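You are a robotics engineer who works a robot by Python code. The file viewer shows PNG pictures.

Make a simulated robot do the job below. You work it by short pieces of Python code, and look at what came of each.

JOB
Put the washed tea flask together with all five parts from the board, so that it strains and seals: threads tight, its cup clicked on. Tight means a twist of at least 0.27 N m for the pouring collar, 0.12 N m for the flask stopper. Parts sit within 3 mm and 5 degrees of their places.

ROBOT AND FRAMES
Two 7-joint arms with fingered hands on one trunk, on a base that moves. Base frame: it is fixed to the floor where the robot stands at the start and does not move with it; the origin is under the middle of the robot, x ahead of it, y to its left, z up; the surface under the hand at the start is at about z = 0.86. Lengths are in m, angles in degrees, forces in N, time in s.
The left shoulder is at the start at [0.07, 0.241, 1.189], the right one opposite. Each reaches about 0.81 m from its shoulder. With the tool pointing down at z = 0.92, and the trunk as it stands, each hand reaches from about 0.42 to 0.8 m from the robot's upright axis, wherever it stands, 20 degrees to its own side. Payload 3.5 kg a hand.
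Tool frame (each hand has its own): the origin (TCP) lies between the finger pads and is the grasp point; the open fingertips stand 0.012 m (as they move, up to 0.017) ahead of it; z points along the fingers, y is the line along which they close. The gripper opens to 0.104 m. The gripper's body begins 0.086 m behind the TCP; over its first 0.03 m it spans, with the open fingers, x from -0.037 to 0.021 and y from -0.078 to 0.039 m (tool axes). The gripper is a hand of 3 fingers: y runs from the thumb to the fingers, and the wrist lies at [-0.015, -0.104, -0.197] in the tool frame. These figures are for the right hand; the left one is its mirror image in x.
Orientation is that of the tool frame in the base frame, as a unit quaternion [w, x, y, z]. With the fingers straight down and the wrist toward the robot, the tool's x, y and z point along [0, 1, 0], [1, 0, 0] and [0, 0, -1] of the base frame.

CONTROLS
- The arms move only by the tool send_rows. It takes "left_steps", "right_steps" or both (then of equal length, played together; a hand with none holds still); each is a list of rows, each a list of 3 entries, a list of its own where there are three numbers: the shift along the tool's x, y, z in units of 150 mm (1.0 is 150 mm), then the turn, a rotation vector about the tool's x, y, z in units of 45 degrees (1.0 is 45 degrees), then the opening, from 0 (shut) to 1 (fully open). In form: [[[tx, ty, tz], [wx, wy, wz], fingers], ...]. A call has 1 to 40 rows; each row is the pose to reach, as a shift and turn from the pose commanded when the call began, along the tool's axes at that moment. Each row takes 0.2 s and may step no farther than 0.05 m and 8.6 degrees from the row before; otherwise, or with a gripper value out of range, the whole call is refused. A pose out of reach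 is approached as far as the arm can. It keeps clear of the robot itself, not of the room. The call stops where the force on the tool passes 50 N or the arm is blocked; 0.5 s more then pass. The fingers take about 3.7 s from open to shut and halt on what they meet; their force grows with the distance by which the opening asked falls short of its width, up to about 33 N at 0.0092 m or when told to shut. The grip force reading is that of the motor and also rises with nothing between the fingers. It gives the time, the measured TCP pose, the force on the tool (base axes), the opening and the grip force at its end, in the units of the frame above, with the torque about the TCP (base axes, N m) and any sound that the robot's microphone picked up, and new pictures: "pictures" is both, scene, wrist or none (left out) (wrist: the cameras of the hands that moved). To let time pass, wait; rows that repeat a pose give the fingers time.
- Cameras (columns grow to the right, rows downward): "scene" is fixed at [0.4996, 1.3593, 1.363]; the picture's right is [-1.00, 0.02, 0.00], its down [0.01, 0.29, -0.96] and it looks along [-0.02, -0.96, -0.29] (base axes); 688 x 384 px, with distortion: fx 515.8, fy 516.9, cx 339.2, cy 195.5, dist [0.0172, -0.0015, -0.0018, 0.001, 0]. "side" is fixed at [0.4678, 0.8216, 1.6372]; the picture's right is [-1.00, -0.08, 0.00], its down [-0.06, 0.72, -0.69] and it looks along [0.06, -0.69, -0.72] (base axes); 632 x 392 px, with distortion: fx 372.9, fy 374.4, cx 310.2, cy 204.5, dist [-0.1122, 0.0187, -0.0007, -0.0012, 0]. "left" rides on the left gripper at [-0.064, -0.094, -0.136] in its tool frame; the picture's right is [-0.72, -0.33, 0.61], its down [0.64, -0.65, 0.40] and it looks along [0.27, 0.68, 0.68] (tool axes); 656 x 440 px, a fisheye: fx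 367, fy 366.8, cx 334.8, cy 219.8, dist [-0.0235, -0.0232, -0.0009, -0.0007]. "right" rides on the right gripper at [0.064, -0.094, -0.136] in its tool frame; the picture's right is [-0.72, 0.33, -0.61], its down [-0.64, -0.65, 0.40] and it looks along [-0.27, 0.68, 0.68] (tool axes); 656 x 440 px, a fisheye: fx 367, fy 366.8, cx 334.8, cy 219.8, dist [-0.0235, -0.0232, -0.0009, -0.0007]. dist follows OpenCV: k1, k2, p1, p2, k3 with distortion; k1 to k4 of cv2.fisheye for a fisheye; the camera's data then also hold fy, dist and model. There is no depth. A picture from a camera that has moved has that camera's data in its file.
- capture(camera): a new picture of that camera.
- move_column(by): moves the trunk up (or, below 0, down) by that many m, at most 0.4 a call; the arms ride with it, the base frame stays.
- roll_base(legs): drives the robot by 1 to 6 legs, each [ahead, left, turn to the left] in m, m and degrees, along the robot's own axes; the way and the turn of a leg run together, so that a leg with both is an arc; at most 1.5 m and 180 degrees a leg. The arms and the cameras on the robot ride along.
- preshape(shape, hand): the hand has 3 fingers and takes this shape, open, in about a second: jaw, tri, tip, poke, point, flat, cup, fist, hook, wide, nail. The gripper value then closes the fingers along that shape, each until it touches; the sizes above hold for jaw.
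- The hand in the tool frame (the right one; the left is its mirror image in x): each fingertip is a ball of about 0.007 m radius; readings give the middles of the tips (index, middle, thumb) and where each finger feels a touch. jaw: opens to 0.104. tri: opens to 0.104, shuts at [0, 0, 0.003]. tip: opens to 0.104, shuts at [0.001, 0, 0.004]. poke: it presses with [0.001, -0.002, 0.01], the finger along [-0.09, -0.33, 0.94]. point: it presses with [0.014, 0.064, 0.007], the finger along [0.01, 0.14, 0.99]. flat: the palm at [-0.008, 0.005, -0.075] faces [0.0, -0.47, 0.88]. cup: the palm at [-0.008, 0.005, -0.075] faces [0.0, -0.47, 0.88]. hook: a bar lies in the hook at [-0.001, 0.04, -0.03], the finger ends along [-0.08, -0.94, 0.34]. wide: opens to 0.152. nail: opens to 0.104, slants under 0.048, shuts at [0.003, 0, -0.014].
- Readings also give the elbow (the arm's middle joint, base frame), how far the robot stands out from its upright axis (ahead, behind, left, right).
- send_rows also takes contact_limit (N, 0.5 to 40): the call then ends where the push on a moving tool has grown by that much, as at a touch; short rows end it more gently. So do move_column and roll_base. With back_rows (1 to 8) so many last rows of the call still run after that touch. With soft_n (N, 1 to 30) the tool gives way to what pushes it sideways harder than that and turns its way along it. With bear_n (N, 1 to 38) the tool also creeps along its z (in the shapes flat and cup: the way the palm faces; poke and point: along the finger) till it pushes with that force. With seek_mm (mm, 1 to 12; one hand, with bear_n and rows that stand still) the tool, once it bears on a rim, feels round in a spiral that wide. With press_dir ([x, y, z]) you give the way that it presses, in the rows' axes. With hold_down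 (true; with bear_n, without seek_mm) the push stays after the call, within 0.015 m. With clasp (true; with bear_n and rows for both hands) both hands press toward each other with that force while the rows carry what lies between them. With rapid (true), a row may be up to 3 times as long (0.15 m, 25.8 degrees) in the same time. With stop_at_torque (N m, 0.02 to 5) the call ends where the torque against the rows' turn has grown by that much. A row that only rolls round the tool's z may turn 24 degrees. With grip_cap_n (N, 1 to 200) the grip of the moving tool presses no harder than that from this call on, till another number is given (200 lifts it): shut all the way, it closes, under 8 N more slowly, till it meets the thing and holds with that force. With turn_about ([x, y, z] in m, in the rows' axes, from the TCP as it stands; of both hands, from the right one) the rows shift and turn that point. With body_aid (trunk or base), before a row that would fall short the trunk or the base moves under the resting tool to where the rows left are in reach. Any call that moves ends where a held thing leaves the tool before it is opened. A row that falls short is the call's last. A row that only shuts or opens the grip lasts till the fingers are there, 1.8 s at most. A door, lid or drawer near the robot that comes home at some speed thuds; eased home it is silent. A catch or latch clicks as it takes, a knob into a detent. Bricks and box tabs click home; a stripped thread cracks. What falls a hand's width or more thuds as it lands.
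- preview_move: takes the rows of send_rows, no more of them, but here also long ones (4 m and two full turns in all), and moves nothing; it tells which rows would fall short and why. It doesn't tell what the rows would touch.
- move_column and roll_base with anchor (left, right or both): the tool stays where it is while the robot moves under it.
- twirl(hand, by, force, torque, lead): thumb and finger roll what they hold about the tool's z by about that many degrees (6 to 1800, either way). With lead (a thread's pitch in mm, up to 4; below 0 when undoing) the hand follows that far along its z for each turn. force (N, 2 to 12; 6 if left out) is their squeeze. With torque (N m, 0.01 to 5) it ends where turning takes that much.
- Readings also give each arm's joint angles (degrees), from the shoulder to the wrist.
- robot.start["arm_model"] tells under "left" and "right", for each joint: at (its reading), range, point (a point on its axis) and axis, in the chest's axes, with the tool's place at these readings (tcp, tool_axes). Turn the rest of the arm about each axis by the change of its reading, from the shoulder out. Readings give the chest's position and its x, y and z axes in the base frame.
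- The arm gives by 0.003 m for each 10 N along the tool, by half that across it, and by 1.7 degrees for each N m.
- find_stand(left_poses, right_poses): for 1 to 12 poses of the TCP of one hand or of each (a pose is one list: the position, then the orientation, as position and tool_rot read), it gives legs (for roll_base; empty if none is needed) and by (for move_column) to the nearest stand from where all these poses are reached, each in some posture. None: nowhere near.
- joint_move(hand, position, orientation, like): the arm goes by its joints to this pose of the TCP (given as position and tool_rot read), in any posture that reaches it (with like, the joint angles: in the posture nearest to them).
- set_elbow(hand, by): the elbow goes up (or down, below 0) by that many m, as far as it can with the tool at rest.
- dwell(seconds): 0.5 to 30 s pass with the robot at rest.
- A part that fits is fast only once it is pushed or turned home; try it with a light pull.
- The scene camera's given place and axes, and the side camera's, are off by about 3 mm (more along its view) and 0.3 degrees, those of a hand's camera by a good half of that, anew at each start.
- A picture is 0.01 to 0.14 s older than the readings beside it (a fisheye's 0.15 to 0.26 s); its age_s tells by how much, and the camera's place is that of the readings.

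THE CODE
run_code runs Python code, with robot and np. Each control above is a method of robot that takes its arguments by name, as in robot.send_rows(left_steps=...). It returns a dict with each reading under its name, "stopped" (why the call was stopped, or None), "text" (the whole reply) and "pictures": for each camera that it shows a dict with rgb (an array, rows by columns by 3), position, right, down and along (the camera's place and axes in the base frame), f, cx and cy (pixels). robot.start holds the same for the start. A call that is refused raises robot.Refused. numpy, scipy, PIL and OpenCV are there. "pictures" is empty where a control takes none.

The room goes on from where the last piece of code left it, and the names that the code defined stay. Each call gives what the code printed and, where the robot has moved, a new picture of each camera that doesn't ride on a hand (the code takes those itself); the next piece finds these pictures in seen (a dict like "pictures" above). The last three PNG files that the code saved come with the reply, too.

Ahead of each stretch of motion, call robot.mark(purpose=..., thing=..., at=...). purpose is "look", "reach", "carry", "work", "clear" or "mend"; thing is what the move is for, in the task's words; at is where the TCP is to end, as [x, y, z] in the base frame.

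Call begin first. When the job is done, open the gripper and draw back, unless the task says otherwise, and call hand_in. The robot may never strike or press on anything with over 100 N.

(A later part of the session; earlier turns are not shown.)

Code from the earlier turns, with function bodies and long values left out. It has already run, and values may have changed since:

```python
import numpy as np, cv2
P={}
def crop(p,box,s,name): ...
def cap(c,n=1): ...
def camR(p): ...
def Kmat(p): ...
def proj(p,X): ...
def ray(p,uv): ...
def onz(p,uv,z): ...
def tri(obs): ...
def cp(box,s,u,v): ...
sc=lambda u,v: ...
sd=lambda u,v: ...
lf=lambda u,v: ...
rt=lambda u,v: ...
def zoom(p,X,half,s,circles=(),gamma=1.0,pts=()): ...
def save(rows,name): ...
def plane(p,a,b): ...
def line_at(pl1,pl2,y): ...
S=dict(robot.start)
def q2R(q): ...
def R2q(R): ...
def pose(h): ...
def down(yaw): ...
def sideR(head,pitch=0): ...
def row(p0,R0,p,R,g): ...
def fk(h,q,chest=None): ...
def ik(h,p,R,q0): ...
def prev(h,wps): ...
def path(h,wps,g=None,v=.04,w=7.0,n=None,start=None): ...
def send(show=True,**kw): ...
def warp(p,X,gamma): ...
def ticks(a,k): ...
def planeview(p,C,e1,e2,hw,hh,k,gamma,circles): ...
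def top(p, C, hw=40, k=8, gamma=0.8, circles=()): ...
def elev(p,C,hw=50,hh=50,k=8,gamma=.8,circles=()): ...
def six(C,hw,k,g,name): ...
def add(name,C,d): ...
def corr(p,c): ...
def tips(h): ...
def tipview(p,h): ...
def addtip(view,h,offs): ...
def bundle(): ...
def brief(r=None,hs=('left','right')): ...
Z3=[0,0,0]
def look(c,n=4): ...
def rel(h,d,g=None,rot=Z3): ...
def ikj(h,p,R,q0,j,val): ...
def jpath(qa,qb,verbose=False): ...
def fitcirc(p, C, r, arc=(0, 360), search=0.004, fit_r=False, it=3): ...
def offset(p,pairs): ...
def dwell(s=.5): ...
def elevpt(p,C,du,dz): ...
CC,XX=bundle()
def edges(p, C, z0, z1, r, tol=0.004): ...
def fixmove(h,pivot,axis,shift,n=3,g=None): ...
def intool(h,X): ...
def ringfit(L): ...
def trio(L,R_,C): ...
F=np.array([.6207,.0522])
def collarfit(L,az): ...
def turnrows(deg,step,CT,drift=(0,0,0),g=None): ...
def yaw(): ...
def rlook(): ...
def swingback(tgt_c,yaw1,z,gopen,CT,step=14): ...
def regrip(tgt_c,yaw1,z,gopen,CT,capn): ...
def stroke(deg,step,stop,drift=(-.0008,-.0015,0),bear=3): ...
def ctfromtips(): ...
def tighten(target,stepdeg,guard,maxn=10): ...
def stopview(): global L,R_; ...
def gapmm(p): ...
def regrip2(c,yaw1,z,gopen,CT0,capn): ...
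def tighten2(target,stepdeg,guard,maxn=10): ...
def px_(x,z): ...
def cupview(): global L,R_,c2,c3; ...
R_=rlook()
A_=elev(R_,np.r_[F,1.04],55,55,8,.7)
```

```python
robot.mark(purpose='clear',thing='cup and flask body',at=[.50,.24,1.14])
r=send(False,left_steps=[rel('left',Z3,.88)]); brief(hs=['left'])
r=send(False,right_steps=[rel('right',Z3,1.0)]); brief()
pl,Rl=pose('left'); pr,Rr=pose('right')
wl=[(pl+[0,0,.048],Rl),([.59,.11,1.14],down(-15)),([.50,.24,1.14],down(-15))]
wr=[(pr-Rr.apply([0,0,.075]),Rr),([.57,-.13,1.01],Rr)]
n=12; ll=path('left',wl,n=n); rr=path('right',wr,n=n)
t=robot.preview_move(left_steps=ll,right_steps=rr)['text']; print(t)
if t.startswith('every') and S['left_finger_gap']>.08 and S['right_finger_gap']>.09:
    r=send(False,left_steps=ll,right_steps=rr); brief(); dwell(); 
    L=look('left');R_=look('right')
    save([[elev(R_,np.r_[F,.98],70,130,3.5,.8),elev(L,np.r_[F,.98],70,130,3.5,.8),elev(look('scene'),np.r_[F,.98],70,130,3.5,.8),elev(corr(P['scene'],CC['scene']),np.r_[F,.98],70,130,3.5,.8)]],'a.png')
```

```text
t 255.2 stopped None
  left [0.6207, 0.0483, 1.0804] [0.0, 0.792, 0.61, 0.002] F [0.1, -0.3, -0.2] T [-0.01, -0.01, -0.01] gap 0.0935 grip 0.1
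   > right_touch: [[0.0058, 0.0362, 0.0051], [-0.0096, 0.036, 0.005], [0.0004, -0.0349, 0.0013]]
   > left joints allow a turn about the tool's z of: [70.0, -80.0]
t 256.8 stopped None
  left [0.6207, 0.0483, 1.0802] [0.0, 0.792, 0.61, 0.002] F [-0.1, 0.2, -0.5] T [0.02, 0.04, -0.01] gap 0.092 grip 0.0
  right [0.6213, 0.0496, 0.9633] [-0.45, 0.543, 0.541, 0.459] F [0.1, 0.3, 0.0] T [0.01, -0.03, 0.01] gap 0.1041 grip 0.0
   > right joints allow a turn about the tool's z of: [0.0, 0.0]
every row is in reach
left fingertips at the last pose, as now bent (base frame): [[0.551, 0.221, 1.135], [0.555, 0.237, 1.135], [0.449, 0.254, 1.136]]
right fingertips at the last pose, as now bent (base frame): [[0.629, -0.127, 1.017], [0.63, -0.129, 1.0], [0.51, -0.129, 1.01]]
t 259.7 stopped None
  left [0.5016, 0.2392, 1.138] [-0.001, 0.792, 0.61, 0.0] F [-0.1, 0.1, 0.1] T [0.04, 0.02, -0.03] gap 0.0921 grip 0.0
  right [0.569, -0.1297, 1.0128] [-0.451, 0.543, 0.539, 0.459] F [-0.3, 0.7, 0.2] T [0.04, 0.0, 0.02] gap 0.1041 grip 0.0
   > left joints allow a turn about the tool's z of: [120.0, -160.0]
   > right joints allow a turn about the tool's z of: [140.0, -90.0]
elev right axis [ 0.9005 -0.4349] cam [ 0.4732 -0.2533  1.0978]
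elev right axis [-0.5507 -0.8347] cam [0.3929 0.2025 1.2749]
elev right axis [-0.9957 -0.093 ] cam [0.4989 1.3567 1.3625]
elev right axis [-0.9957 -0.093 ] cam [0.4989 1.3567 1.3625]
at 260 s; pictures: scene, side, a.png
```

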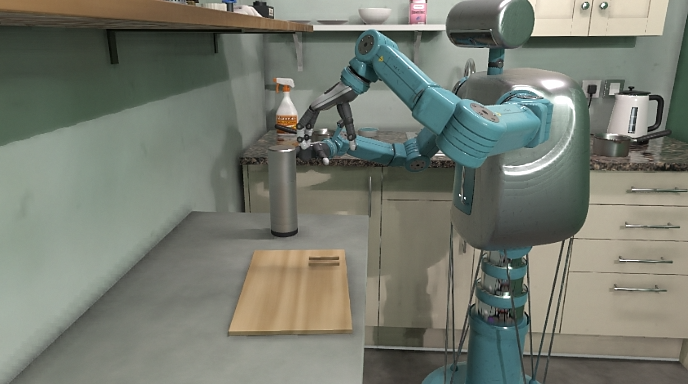

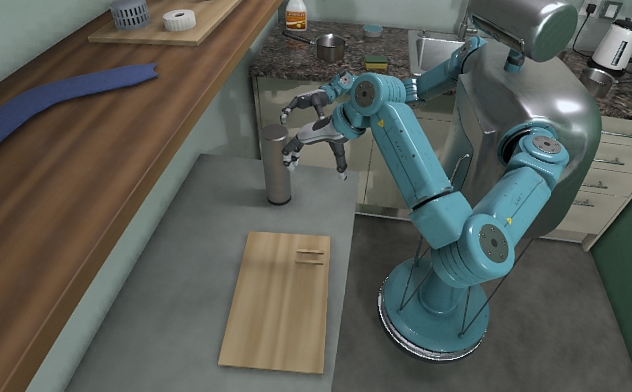

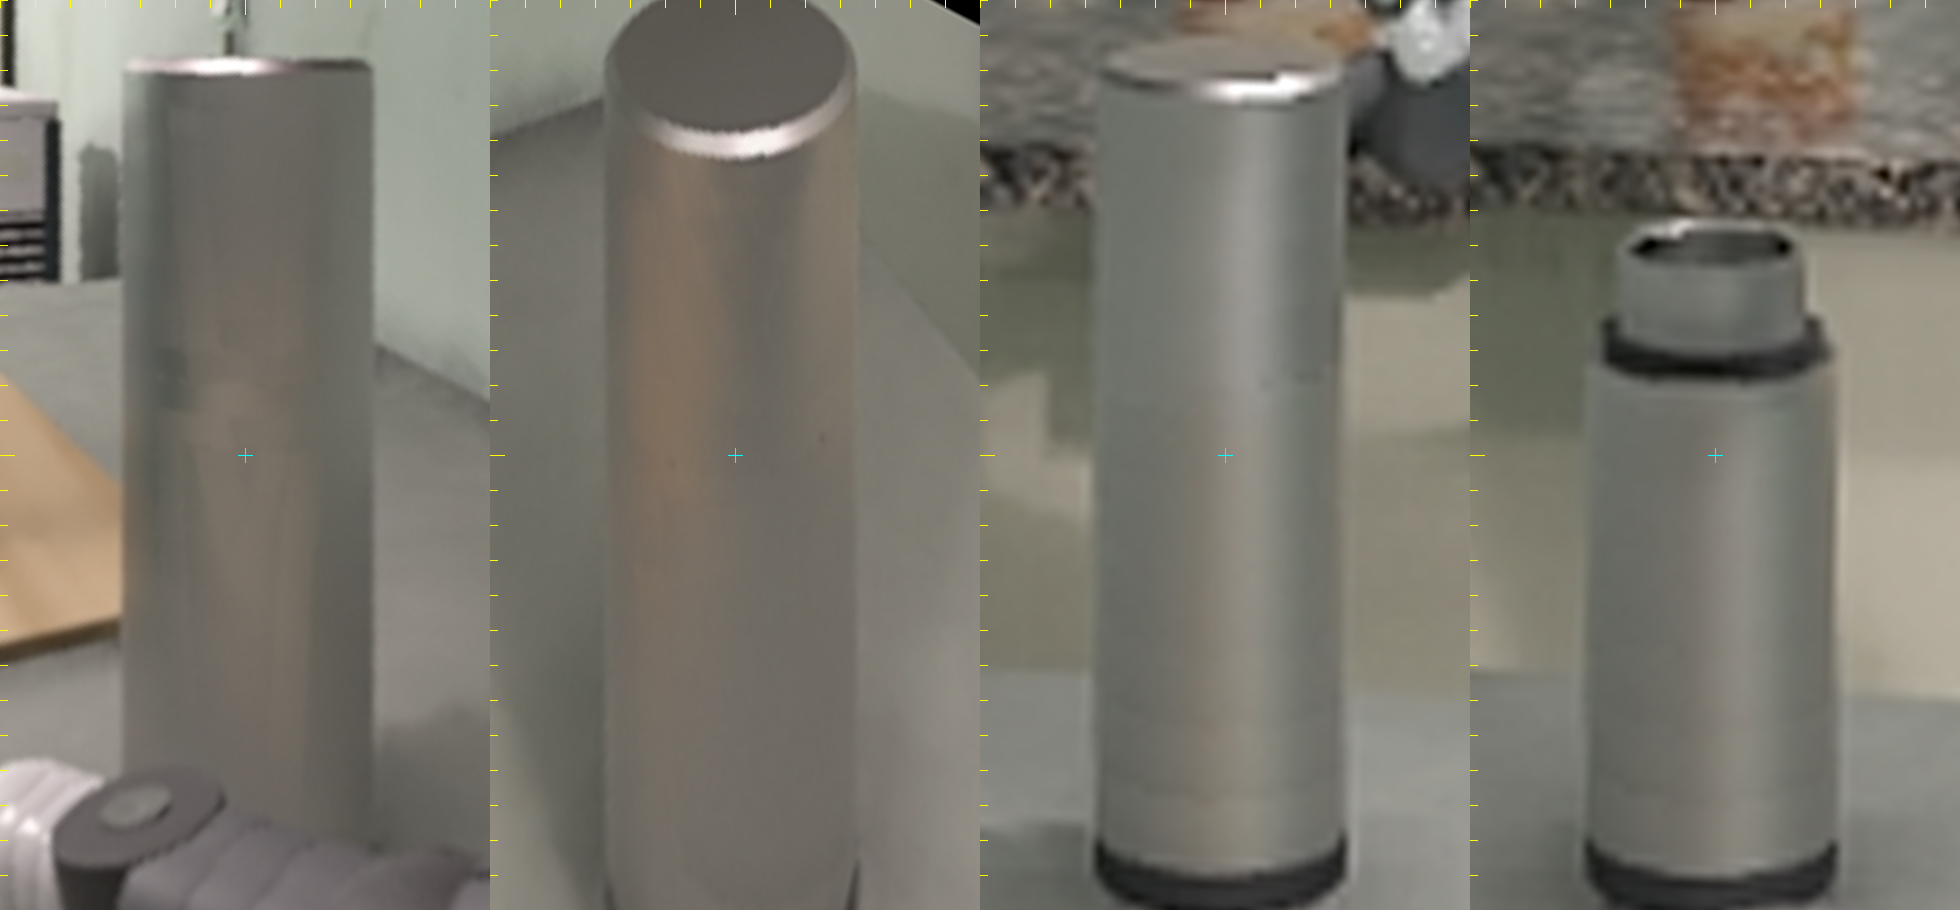

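Request:
hand_in()

```text
Handed in.
```

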